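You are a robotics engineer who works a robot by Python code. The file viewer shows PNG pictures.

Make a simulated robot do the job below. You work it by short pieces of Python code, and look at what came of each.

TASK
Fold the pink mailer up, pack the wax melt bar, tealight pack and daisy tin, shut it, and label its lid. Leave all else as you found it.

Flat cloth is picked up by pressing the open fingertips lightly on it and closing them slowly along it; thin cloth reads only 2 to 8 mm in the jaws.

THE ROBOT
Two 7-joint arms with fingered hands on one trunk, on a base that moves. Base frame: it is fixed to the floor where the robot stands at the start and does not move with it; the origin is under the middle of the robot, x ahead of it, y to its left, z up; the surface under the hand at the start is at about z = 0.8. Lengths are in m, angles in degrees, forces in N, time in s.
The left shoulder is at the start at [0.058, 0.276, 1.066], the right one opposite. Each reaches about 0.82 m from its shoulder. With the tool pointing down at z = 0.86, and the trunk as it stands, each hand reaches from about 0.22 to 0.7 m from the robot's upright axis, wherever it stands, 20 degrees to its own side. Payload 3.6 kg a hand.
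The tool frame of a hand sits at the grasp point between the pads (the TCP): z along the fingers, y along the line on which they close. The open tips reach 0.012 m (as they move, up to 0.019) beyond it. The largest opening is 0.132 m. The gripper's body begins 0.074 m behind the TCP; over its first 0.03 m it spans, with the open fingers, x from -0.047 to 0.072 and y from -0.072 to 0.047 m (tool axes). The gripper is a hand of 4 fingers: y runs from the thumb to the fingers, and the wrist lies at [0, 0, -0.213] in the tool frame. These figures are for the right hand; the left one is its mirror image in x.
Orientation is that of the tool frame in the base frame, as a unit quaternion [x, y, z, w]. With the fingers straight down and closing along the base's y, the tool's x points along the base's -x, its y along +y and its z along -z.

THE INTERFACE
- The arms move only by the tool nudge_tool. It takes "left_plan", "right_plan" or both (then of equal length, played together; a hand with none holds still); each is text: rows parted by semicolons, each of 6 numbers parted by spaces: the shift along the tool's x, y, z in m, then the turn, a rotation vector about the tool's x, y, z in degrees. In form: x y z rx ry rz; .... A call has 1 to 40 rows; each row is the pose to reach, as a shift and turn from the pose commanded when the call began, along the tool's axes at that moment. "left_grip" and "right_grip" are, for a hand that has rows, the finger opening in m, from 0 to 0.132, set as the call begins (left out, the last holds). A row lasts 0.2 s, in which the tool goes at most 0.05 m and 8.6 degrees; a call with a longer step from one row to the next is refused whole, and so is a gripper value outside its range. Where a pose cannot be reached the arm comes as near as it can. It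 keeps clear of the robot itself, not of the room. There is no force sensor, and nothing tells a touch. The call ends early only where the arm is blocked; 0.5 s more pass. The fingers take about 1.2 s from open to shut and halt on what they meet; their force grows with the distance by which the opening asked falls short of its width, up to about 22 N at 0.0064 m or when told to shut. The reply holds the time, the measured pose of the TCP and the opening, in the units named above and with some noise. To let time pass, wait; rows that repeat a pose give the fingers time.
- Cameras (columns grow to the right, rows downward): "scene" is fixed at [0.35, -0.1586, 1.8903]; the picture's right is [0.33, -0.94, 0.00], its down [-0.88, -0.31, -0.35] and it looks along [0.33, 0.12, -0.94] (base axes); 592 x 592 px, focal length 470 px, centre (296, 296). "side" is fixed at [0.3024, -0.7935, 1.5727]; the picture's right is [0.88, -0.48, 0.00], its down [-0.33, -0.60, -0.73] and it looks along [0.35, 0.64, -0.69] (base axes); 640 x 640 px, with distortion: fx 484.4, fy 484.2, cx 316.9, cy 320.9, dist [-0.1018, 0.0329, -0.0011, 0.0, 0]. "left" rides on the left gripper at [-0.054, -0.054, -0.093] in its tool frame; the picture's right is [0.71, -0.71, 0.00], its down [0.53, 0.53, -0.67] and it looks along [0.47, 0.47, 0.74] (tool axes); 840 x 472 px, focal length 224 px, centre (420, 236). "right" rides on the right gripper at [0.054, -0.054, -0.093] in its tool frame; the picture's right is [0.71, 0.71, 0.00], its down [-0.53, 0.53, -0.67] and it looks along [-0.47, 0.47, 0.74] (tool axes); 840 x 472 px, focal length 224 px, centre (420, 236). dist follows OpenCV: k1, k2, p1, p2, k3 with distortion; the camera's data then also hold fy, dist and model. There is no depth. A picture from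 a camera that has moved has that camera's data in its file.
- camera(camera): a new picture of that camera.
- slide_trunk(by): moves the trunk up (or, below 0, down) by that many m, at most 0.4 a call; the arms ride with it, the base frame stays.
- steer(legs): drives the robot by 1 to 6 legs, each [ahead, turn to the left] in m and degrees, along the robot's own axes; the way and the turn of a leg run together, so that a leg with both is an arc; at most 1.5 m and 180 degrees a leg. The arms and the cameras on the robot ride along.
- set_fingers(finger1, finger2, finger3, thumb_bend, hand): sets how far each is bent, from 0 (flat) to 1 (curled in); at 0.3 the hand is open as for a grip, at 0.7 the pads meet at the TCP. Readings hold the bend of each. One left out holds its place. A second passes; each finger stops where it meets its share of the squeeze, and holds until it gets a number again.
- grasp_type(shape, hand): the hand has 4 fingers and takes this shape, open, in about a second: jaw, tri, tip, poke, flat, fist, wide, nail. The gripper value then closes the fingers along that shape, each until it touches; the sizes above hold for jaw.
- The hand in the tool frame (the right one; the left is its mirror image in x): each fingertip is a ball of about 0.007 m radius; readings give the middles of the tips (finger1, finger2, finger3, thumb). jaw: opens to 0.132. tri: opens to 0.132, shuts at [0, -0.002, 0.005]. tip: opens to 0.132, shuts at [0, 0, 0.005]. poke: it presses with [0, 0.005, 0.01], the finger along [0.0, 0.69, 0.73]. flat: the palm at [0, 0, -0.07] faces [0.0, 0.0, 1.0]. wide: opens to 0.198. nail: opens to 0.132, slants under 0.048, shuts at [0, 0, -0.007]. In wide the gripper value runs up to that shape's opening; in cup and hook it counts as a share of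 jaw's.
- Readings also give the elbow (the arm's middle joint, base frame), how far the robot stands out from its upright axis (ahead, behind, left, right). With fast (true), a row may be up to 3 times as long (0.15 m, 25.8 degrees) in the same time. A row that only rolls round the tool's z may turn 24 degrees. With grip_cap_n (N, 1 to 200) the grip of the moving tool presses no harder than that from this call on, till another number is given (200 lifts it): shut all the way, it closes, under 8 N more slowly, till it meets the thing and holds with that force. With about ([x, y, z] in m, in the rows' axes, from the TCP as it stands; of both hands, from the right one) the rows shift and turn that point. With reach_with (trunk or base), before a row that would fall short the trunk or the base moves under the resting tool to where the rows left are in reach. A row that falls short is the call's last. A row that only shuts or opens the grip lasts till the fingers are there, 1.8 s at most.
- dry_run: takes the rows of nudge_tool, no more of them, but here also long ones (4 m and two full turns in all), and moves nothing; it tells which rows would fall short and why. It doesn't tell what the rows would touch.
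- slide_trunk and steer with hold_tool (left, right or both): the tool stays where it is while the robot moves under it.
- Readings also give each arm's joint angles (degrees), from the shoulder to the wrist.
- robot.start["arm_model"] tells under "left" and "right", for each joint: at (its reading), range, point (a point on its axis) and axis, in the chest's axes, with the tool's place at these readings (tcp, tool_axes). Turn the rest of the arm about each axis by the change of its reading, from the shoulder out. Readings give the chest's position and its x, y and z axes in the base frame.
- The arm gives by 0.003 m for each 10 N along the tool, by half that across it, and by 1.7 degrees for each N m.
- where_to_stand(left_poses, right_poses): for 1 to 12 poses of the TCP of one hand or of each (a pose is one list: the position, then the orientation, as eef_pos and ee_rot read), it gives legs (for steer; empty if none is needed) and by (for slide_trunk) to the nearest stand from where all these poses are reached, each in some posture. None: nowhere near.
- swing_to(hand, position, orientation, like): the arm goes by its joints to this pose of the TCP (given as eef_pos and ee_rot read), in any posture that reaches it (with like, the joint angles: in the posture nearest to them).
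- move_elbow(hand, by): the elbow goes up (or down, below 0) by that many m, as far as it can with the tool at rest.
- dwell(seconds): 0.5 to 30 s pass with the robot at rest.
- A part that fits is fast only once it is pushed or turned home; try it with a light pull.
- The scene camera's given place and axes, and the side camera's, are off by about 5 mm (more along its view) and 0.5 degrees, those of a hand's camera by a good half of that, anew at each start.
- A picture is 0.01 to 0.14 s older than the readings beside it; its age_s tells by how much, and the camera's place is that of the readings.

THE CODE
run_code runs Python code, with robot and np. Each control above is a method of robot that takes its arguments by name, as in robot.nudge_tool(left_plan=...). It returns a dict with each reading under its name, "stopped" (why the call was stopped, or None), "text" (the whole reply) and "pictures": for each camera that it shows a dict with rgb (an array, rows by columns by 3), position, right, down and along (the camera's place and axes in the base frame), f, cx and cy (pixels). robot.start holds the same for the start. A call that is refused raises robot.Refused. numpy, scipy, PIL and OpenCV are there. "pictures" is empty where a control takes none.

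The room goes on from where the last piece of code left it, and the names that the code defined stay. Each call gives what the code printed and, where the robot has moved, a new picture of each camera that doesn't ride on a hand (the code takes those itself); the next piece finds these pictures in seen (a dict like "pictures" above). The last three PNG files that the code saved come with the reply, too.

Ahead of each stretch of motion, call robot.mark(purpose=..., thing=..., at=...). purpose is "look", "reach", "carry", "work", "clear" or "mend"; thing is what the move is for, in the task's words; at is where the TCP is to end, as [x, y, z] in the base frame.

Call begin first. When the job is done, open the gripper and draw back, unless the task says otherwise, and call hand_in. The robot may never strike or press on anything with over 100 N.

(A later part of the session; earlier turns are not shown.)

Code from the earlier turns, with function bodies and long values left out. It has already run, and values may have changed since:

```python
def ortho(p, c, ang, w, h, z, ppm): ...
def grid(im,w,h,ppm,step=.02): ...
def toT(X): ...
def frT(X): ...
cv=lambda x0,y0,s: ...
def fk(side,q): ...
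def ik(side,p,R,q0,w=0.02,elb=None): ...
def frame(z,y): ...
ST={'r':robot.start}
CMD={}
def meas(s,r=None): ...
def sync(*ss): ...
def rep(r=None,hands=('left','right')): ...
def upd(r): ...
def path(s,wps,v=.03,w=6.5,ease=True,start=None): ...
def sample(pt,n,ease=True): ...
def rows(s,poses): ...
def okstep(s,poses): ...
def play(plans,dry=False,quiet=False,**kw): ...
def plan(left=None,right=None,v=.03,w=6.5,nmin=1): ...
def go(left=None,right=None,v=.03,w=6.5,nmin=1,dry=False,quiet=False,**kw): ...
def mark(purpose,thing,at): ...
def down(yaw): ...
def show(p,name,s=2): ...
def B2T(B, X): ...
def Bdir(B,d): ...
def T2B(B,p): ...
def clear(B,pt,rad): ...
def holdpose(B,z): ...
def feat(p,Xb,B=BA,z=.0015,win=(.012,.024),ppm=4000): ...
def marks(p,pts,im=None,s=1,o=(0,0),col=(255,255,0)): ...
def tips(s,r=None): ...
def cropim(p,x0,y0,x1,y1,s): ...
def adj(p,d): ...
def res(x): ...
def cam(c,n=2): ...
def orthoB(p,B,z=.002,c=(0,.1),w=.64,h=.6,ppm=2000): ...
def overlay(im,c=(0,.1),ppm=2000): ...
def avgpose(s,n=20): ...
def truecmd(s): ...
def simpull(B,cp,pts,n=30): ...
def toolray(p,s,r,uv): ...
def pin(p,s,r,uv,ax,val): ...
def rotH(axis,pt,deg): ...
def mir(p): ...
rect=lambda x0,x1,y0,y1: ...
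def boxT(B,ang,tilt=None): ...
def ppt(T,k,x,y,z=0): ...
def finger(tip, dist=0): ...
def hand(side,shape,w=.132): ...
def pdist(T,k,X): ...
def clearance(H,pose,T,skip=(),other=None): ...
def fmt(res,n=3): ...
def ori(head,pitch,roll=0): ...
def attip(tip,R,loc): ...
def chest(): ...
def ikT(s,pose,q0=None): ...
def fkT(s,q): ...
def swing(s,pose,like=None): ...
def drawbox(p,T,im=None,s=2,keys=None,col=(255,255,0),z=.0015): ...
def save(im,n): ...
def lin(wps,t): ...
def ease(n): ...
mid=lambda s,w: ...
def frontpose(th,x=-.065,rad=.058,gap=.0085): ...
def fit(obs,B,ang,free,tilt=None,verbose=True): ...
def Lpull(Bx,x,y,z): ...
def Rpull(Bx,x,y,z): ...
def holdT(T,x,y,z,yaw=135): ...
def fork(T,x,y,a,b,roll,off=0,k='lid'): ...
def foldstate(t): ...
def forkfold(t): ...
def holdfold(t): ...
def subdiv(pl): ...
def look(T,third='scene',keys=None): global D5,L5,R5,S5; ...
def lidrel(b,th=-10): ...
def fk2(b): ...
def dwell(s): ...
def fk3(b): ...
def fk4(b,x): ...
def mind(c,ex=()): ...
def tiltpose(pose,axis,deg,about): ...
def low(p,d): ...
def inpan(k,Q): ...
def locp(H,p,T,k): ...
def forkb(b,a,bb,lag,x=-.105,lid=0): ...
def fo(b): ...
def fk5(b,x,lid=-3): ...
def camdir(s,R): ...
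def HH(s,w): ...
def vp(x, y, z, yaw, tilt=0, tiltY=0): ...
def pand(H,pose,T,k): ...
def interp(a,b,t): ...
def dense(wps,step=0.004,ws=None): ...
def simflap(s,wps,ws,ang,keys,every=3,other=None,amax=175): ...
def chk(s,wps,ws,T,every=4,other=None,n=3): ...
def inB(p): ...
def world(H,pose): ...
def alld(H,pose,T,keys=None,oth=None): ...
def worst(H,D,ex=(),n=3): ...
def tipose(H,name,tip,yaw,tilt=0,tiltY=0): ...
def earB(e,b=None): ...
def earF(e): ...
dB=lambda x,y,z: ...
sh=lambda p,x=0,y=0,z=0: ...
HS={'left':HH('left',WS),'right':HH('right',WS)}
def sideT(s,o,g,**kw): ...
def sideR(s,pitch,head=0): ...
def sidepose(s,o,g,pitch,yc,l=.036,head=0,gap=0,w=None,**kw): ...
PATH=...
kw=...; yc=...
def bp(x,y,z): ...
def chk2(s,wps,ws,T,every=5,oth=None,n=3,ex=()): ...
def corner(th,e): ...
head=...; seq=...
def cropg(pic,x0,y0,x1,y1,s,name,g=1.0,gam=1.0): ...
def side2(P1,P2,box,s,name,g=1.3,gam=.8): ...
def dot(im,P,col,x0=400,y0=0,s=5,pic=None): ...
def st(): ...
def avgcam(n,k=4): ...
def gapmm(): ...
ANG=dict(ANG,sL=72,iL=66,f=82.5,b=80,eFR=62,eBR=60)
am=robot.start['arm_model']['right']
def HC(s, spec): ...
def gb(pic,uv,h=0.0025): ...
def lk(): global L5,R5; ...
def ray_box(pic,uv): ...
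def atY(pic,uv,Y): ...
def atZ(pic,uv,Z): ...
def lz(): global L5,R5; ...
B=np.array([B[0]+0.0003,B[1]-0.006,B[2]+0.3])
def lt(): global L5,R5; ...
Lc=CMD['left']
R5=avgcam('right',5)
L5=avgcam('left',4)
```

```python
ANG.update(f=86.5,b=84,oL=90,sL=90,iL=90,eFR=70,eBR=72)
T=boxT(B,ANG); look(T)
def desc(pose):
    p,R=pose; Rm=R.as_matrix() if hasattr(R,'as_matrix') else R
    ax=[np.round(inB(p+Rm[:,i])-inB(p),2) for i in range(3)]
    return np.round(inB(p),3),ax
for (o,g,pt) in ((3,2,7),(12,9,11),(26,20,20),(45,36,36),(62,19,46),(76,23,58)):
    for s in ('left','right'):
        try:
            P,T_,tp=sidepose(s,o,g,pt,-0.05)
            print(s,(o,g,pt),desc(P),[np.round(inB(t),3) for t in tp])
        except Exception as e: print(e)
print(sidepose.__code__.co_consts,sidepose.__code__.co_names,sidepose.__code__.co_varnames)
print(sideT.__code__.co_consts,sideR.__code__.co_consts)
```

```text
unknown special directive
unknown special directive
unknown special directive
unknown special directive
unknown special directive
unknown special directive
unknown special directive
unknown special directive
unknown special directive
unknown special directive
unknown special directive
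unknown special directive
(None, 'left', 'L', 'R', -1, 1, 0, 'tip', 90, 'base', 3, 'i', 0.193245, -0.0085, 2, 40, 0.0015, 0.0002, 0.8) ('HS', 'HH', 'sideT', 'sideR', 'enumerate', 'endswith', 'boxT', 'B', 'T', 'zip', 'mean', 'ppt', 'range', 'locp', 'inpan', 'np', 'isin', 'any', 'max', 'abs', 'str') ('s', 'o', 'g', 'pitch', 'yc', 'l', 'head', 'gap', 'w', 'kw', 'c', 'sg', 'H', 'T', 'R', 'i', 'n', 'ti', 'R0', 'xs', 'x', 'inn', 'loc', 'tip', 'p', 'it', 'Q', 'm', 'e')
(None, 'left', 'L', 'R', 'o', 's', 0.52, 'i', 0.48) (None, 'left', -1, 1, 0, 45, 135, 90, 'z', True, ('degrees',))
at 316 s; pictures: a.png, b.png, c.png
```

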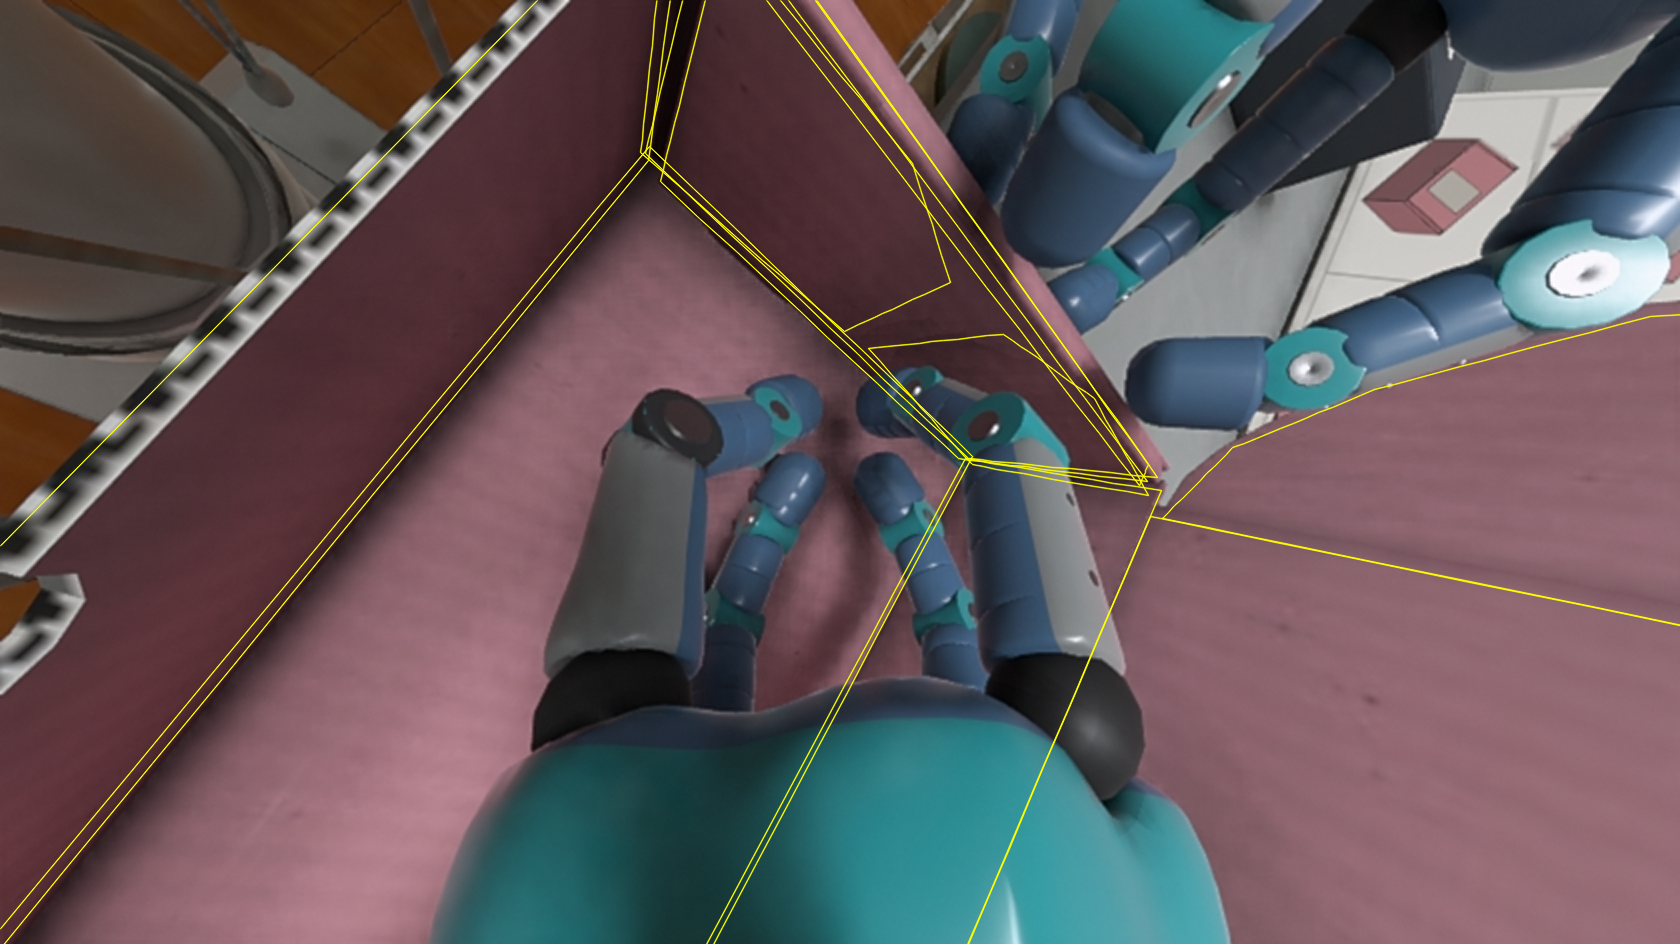

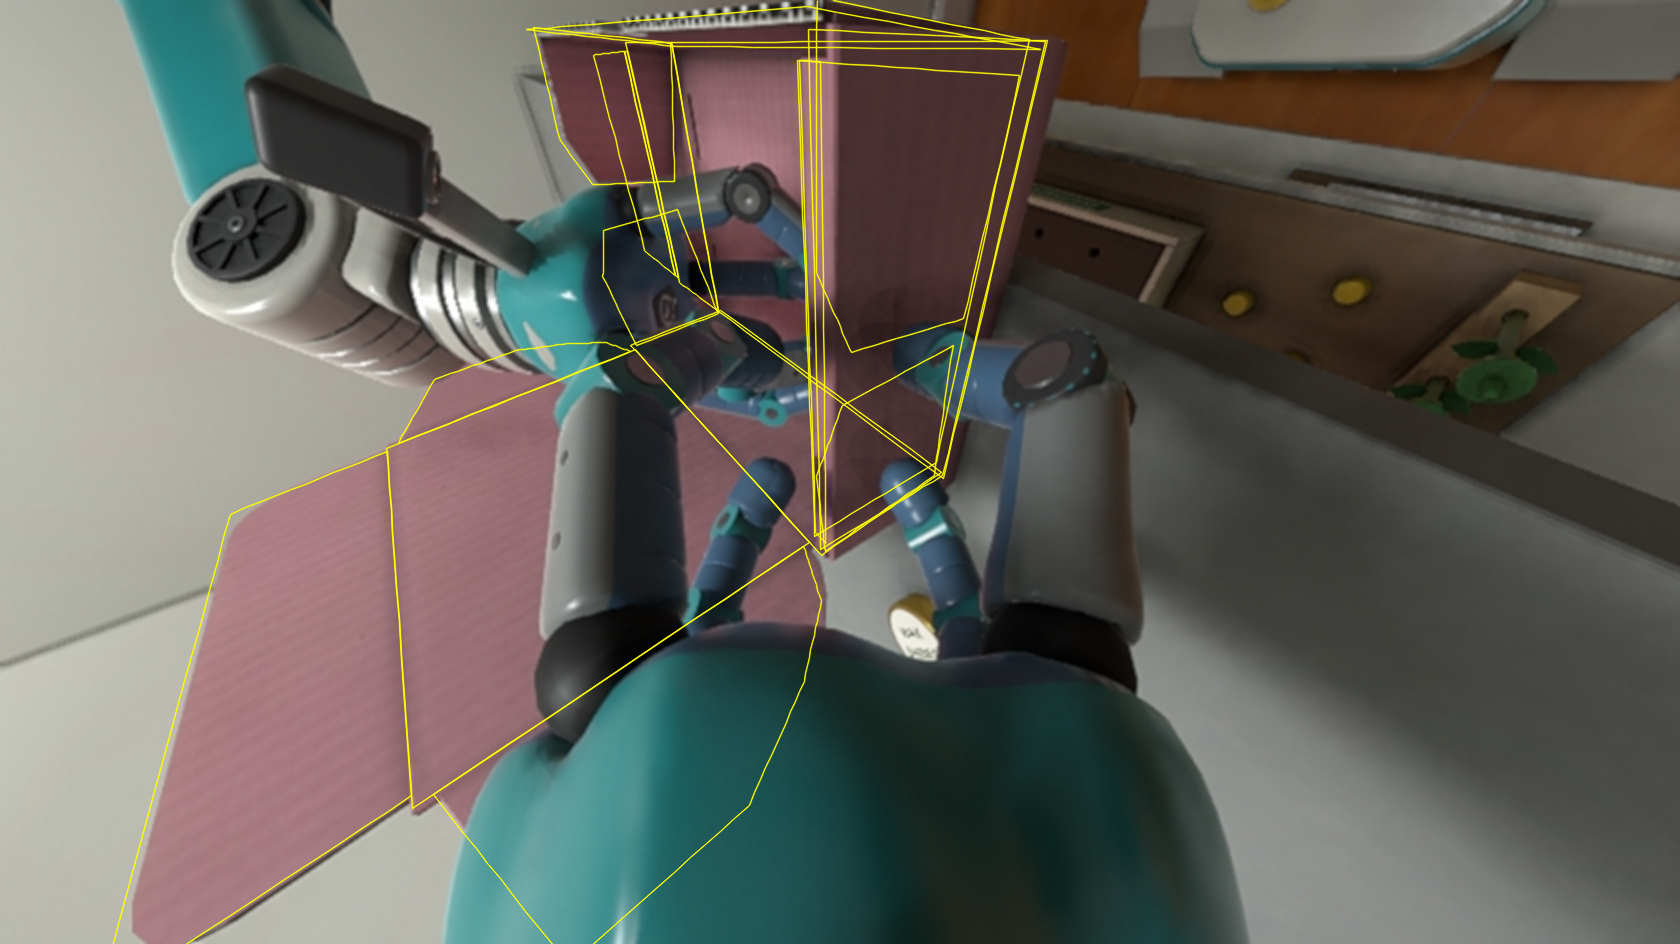

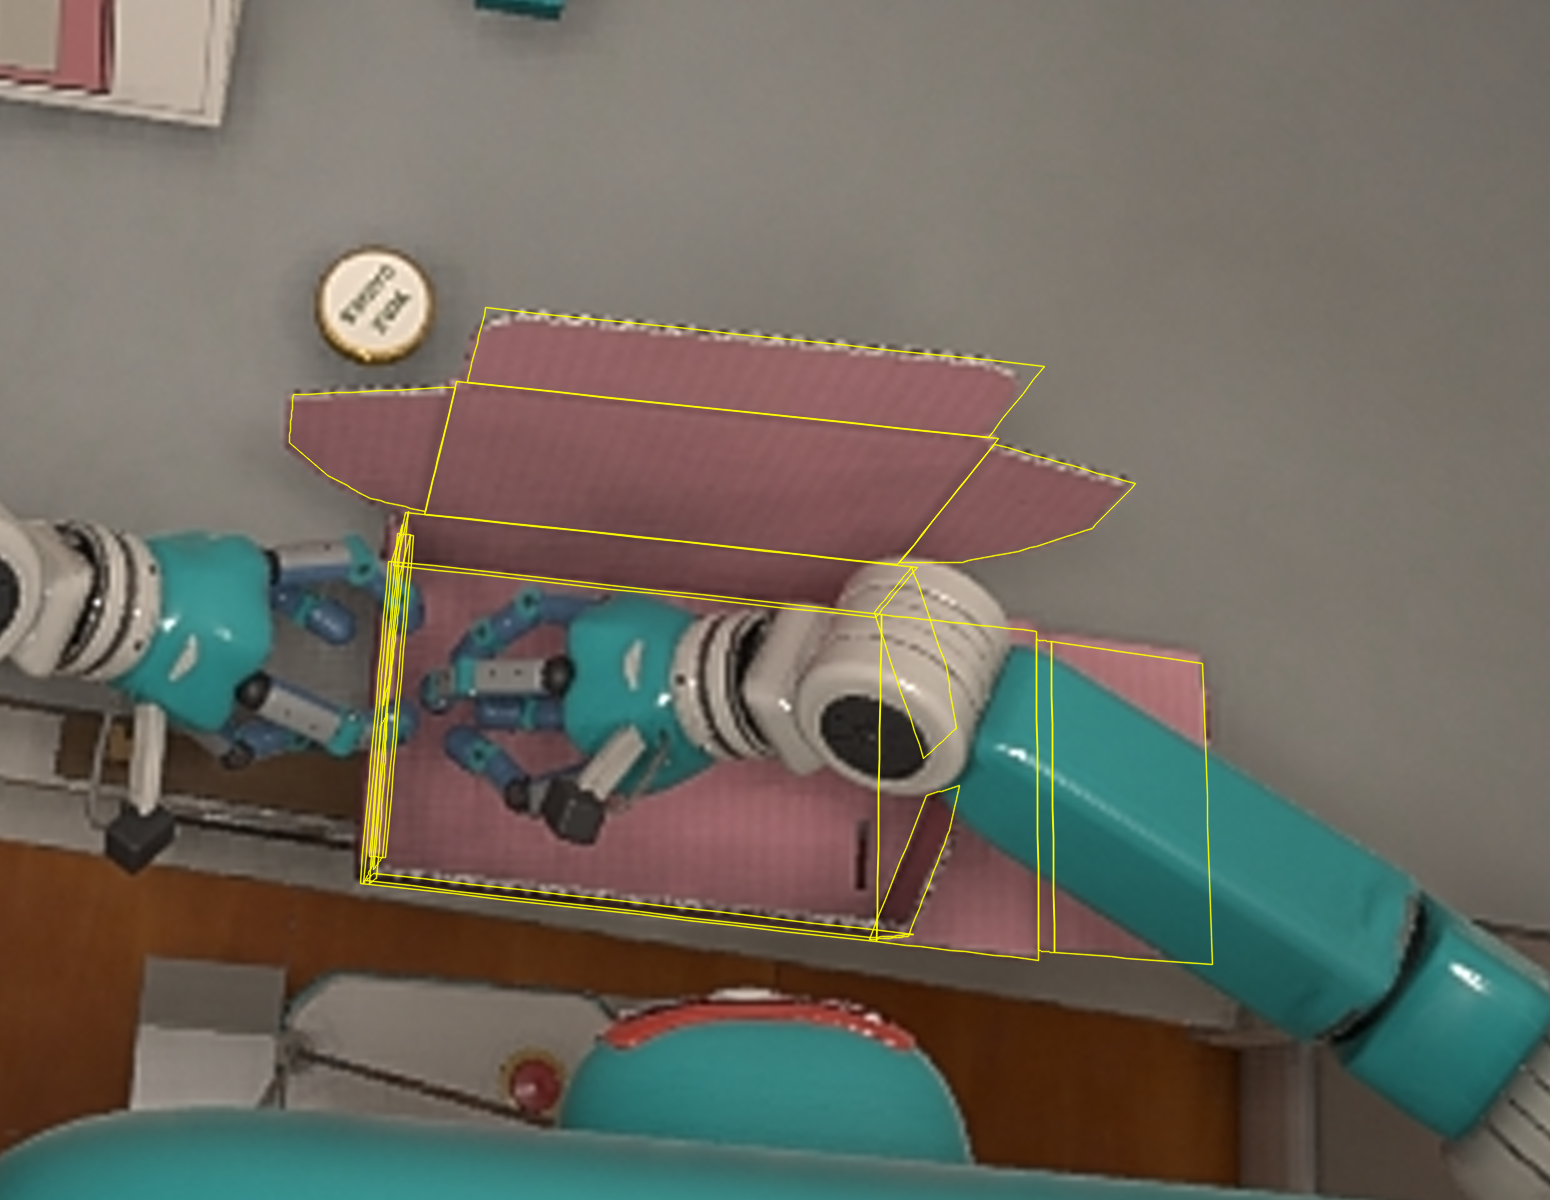

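```python
for (o,g,pt) in ((3,2,7),(12,9,11),(26,20,20),(45,36,36),(62,19,46),(76,23,58)):
    for s in ('right',):
        P,T_,tp=sidepose(s,o,g,pt,-0.05)
        print(s,(o,g,pt),desc(P),{k:np.round(inB(t),3).tolist() for k,t in tp.items()} if isinstance(tp,dict) else tp)
print({k:(np.round(v[1][[16,33,50,67]],3).tolist()) for k,v in HS.items()})
import dis, io, contextlib
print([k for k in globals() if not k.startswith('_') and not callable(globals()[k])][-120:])
```

```text
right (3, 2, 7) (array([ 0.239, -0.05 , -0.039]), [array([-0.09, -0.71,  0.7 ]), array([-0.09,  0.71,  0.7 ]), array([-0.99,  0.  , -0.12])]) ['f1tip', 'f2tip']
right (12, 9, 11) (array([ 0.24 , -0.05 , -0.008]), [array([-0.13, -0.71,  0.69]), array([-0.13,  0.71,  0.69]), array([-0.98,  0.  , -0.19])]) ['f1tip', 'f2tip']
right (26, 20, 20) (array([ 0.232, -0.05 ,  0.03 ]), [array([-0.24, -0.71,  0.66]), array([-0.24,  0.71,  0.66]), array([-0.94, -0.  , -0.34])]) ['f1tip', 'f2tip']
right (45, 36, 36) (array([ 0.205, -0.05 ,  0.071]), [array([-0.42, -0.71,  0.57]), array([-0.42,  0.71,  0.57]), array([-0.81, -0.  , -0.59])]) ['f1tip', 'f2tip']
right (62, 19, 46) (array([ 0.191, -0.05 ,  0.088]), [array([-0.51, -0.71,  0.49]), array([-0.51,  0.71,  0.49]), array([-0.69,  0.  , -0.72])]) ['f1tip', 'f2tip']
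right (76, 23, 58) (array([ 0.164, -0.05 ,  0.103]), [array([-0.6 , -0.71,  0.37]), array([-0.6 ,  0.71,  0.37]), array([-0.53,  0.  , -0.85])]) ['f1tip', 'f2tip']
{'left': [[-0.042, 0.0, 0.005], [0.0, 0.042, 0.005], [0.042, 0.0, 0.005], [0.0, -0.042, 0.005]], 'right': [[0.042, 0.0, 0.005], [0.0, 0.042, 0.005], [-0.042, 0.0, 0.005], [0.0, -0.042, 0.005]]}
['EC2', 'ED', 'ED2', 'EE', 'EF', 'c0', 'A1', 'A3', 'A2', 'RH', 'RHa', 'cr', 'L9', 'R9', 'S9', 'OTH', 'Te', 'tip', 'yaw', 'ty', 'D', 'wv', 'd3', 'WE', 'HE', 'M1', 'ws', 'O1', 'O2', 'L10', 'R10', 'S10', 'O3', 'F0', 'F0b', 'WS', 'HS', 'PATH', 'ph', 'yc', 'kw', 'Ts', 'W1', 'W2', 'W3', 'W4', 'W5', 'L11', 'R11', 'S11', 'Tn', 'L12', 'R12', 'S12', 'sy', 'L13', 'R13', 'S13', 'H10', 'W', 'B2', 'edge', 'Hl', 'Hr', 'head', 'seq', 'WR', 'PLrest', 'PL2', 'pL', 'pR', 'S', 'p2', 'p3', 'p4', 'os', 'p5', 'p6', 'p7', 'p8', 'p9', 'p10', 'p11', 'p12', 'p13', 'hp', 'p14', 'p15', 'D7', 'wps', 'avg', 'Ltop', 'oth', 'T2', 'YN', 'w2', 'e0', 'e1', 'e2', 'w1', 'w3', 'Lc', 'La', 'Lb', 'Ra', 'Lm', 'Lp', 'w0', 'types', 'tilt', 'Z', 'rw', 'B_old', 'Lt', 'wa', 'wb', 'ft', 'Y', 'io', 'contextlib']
at 316 s; pictures: none, as the robot has not moved
```

```python
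print(PATH, yc, head, kw, seq if len(str(seq))<800 else '')
for nm in ('W1','W2','W3','W4','W5','WS','WR'):
    v=globals()[nm]
    try: print(nm,len(v),[ (np.round(inB(p[0]),3).tolist()) for p in v][:12])
    except Exception as e: print(nm,type(v),e)
S5=avgcam('scene',6); cropg(S5,310,330,510,450,8,'a.png',1.2,0.8)
```

```text
[(0, 0, 5, -0.028), (10, 7, 10, -0.028), (22, 17, 18, -0.028), (45, 36, 36, -0.015), (70, 52, 60, 0), (90, 62, 80, 0), (91, 90, 90, 0), (91, 115, 90, 0), (91, 138, 90, 0)] 0 12 {'eFL': 92, 'eBL': 92, 'f': np.float64(88.0), 'b': np.float64(88.0)} 
W1 <class 'tuple'> matmul: Input operand 1 has a mismatch in its core dimension 0, with gufunc signature (n?,k),(k,m?)->(n?,m?) (size 2 is different from 4)
W2 <class 'tuple'> matmul: Input operand 1 has a mismatch in its core dimension 0, with gufunc signature (n?,k),(k,m?)->(n?,m?) (size 2 is different from 4)
W3 <class 'tuple'> matmul: Input operand 1 has a mismatch in its core dimension 0, with gufunc signature (n?,k),(k,m?)->(n?,m?) (size 2 is different from 4)
W4 <class 'tuple'> matmul: Input operand 1 has a mismatch in its core dimension 0, with gufunc signature (n?,k),(k,m?)->(n?,m?) (size 2 is different from 4)
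W5 <class 'tuple'> matmul: Input operand 1 has a mismatch in its core dimension 0, with gufunc signature (n?,k),(k,m?)->(n?,m?) (size 2 is different from 4)
WS <class 'float'> object of type 'float' has no len()
WR 5 [[0.128, 0.005, 0.022], [0.141, 0.003, 0.04], [0.184, 0.002, 0.048], [0.234, 0.006, 0.048], [0.269, 0.01, 0.043]]
at 316 s; pictures: a.png
```

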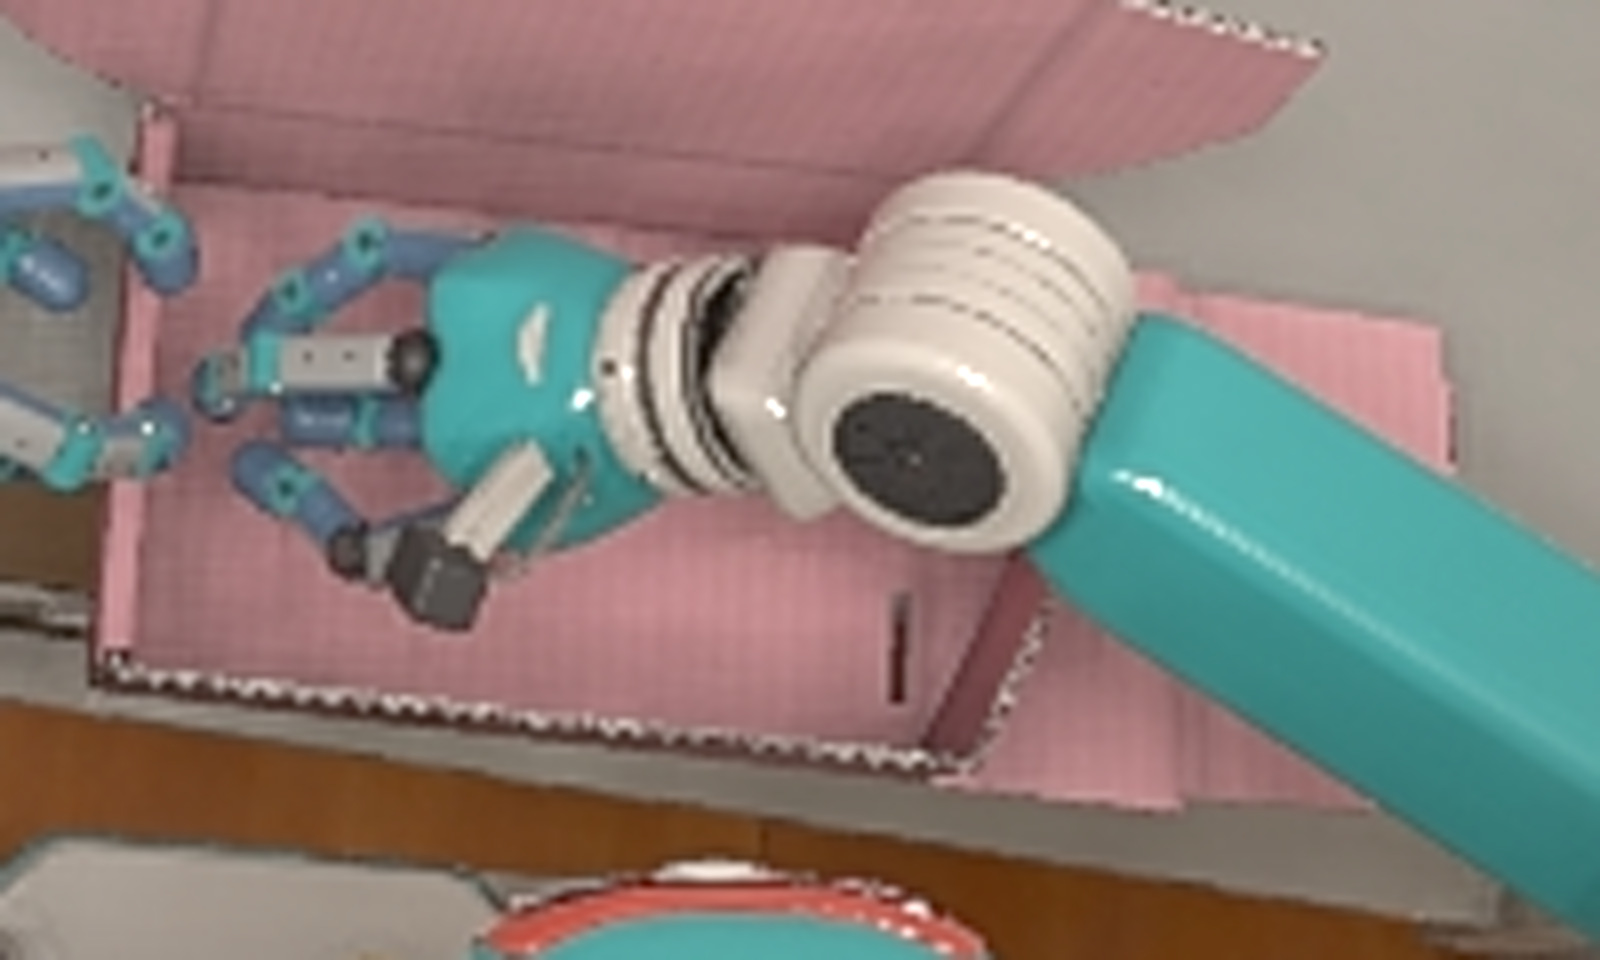

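```python
c8=cv(310,330,8)
print(am['range'])
obs=[(S5,'base',(0.108,-0.039),c8(900,647)),(S5,'iR',(0.2626,0.0674),c8(1440,328)),(S5,'oR',(0.1863,-0.074),c8(1180,808)),(S5,'base',(-0.116,-0.075),c8(90,685))]
B2,_=fit(obs,B,ANG,['u','v','h']); print(B2,B)
q0=ST['r']['right_joint angles']
for pt in (7,15,25):
  for head in (0,15,30,45):
    P,T_,tp=sidepose('right',0,0,pt,-0.082,l=0.045,head=head)
    q,res_,el=ikT('right',P,np.array([0,20,-15,70,100,-70,20.]))
    print(pt,head,np.round(inB(P[0]),3),np.round(q),round(res_,4),np.round(el,3), np.round(P[0]-0.213*(P[1].as_matrix() if hasattr(P[1],'as_matrix') else P[1])[:,2],3))
```

```text
[[-66.0, 170.0], [-23.0, 147.0], [-147.0, 147.0], [2.0, 144.0], [-164.0, 164.0], [-115.0, 115.0], [-172.0, 172.0]]
{'u': np.float64(518.1), 'v': np.float64(-368.6), 'h': np.float64(2.4)} res [-0.6 -0.5  0.2  0.8 -0.1 -0.7  0.4  0.4]
[ 0.5181 -0.3686  2.4068] [ 0.5153 -0.369   2.3641]
7 0 [ 0.247 -0.082 -0.043] [ -4.  24.  -5.  51. 106. -96. -88.] 0.0289 [ 0.26  -0.772  0.992] [ 0.452 -0.83   0.783]
7 15 [ 0.247 -0.08  -0.052] [  10.   24.  -14.   32.  102. -104.  -98.] 0.0643 [ 0.338 -0.762  1.001] [ 0.509 -0.82   0.774]
7 30 [ 0.246 -0.078 -0.054] [  24.   21.  -32.   11.  103. -109. -111.] 6.4301 [ 0.413 -0.725  1.021] [ 0.561 -0.796  0.772]
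7 45 [ 0.244 -0.076 -0.054] [  30.   20.  -50.   11.  107. -110. -113.] 17.4986 [ 0.433 -0.706  1.029] [ 0.605 -0.759  0.772]
15 0 [ 0.251 -0.082 -0.045] [ -9.  26.  -6.  63. 103. -89. -82.] 0.0207 [ 0.236 -0.786  0.998] [ 0.452 -0.829  0.811]
15 15 [ 0.25  -0.079 -0.055] [  3.  27. -15.  49. 100. -97. -89.] 0.0315 [ 0.303 -0.783  1.001] [ 0.508 -0.819  0.8  ]
15 30 [ 0.249 -0.076 -0.058] [  15.   26.  -24.   34.   95. -104.  -98.] 0.0604 [ 0.368 -0.761  1.011] [ 0.56  -0.795  0.797]
15 45 [ 0.247 -0.073 -0.058] [  29.   19.  -36.   12.   91. -108. -113.] 2.1811 [ 0.436 -0.707  1.031] [ 0.604 -0.758  0.797]
25 0 [ 0.255 -0.082 -0.049] [-12.  30.  -9.  74.  98. -80. -74.] 0.0165 [ 0.216 -0.802  1.008] [ 0.452 -0.82   0.841]
25 15 [ 0.255 -0.078 -0.062] [ -1.  31. -17.  62.  97. -88. -82.] 0.0212 [ 0.279 -0.801  1.007] [ 0.506 -0.811  0.828]
25 30 [ 0.253 -0.073 -0.063] [  9.  30. -25.  53.  93. -95. -88.] 0.0283 [ 0.333 -0.789  1.012] [ 0.556 -0.788  0.827]
25 45 [ 0.25  -0.07  -0.066] [  19.   27.  -33.   42.   89. -101.  -97.] 0.0427 [ 0.384 -0.762  1.019] [ 0.598 -0.753  0.824]
at 316 s; pictures: none, as the robot has not moved
```

```python
B=np.array([0.5168,-0.3680,2.6])
ANG.update(f=87,b=84.5,eFR=70,eBR=72)
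HL=HH('left',0.08)
for e in (70,88):
    T=boxT(B,dict(ANG,eFR=e,eBR=e))
    for X in (0.098,0.102,0.106,0.115,0.120,0.125):
        P=vp(X,0.002,0.0362,45,-45)
        print(e,X,worst(HL,alld(HL,P,T),n=6))
print(ikT('left',vp(.11,0.002,0.0362,45,-45),ST['r']['left_joint angles']))
from scipy.spatial.transform import Rotation as Rot
print(type(P[1]))
```

```text
70 0.098 [(-5, 'f1tip', 'eFR'), (-5, 'f2tip', 'eBR'), (-1, 'f3tip', 'base'), (2, 'f3tip', 'table'), (17, 'cam', 'f'), (23, 'f3p', 'b')]
70 0.102 [(-8, 'f1tip', 'eFR'), (-8, 'f2tip', 'eBR'), (-1, 'f3tip', 'base'), (2, 'f3tip', 'table'), (17, 'cam', 'f'), (23, 'f3p', 'b')]
70 0.106 [(-8, 'f1d', 'eFR'), (-7, 'f2d', 'eBR'), (-1, 'f3tip', 'base'), (2, 'f3tip', 'table'), (17, 'cam', 'f'), (21, 'f3tip', 'oR')]
70 0.115 [(-9, 'f1m', 'eFR'), (-8, 'f2m', 'eBR'), (-1, 'f3tip', 'base'), (2, 'f3tip', 'table'), (13, 'f3tip', 'oR'), (17, 'cam', 'f')]
70 0.12 [(-5, 'f2m', 'eBR'), (-4, 'f1m', 'eFR'), (-1, 'f3tip', 'base'), (2, 'f3tip', 'table'), (8, 'f3tip', 'oR'), (17, 'cam', 'f')]
70 0.125 [(-1, 'f3tip', 'base'), (0, 'f1m', 'eFR'), (0, 'f2m', 'eBR'), (2, 'f3tip', 'table'), (4, 'f3tip', 'oR'), (17, 'cam', 'f')]
88 0.098 [(-8, 'f1m', 'eFR'), (-8, 'f2m', 'eBR'), (-1, 'f3tip', 'base'), (2, 'f3tip', 'table'), (17, 'cam', 'f'), (23, 'f3p', 'b')]
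88 0.102 [(-8, 'f2m', 'eBR'), (-7, 'f1m', 'eFR'), (-1, 'f3tip', 'base'), (2, 'f3tip', 'table'), (17, 'cam', 'f'), (23, 'f3p', 'b')]
88 0.106 [(-5, 'f2m', 'eBR'), (-4, 'f1m', 'eFR'), (-1, 'f3tip', 'base'), (2, 'f3tip', 'table'), (17, 'cam', 'f'), (21, 'f3tip', 'oR')]
88 0.115 [(-1, 'f3tip', 'base'), (2, 'f3tip', 'table'), (3, 'f2m', 'eBR'), (4, 'f1m', 'eFR'), (13, 'f3tip', 'oR'), (17, 'cam', 'f')]
88 0.12 [(-1, 'f3tip', 'base'), (2, 'f3tip', 'table'), (5, 'f3tip', 'eBR'), (5, 'thtip', 'eFR'), (8, 'f3tip', 'oR'), (17, 'cam', 'f')]
88 0.125 [(-1, 'f3tip', 'base'), (0, 'f3tip', 'eBR'), (0, 'thtip', 'eFR'), (2, 'f3tip', 'table'), (4, 'f3tip', 'oR'), (17, 'cam', 'f')]
(array([ 28.6088,   6.9063, -61.4915,  84.3985,  49.9729, -50.1993,  12.7613]), np.float64(0.013282950414014737), array([ 0.3748, -0.0763,  1.0105]))
<class 'numpy.ndarray'>
at 316 s; pictures: none, as the robot has not moved
```

```python
import inspect
st()
print(B, ANG)
```

```text
R [-0.0717  0.0052  0.0298] f1 [-0.0875  0.0057  0.0362]  L [-0.1274  0.0054  0.0779] [array([-0.1098, -0.0146,  0.0899]), array([-0.1113,  0.0268,  0.0908]), array([-0.1367,  0.0249,  0.0588])]
[ 0.5168 -0.368   2.6   ] {'f': 87, 'b': 84.5, 'lid': 0, 'eBL': 89, 'eFL': 89, 'eFR': 70, 'eBR': 72, 'oL': 90, 'sL': 90, 'iL': 90}
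at 316 s; pictures: none, as the robot has not moved
```

```python
T=boxT(B,ANG)
look(T)
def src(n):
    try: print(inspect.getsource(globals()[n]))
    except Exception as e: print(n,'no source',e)
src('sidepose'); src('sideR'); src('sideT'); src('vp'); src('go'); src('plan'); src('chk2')
```

```text
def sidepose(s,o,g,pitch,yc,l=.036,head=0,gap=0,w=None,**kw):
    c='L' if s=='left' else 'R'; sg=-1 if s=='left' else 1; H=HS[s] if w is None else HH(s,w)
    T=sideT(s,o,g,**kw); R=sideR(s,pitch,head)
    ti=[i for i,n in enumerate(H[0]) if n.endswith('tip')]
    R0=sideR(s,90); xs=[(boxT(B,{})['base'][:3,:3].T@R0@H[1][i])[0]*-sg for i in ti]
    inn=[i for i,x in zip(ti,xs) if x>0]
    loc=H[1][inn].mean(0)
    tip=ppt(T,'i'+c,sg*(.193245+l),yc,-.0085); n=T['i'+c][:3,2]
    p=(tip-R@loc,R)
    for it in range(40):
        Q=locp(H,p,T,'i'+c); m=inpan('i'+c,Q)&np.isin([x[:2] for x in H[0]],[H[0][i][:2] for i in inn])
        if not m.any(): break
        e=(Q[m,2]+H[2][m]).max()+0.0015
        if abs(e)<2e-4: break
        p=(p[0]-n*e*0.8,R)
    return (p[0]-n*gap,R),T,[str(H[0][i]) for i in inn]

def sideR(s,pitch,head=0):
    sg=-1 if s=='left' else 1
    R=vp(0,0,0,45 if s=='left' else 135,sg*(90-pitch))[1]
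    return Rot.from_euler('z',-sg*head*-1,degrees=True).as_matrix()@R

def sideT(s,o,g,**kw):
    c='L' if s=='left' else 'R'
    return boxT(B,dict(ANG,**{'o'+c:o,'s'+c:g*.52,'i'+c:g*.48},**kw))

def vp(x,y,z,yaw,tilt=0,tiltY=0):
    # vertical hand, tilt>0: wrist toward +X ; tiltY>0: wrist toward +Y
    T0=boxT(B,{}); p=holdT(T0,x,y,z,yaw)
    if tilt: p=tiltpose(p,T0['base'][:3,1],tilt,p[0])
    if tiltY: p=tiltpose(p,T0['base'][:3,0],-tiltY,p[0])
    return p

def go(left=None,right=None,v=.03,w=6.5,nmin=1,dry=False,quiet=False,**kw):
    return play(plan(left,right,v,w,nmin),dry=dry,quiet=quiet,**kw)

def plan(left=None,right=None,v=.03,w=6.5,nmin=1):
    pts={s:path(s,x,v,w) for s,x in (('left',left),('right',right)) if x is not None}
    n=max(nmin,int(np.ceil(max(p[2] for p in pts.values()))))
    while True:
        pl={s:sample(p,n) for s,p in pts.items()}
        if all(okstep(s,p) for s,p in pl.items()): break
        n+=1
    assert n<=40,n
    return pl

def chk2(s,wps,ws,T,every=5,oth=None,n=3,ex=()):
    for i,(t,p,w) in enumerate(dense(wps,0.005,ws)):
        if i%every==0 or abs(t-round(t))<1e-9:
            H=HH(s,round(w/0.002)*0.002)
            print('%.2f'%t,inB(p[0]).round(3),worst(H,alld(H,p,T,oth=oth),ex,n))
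at 316 s; pictures: a.png, b.png, c.png
```

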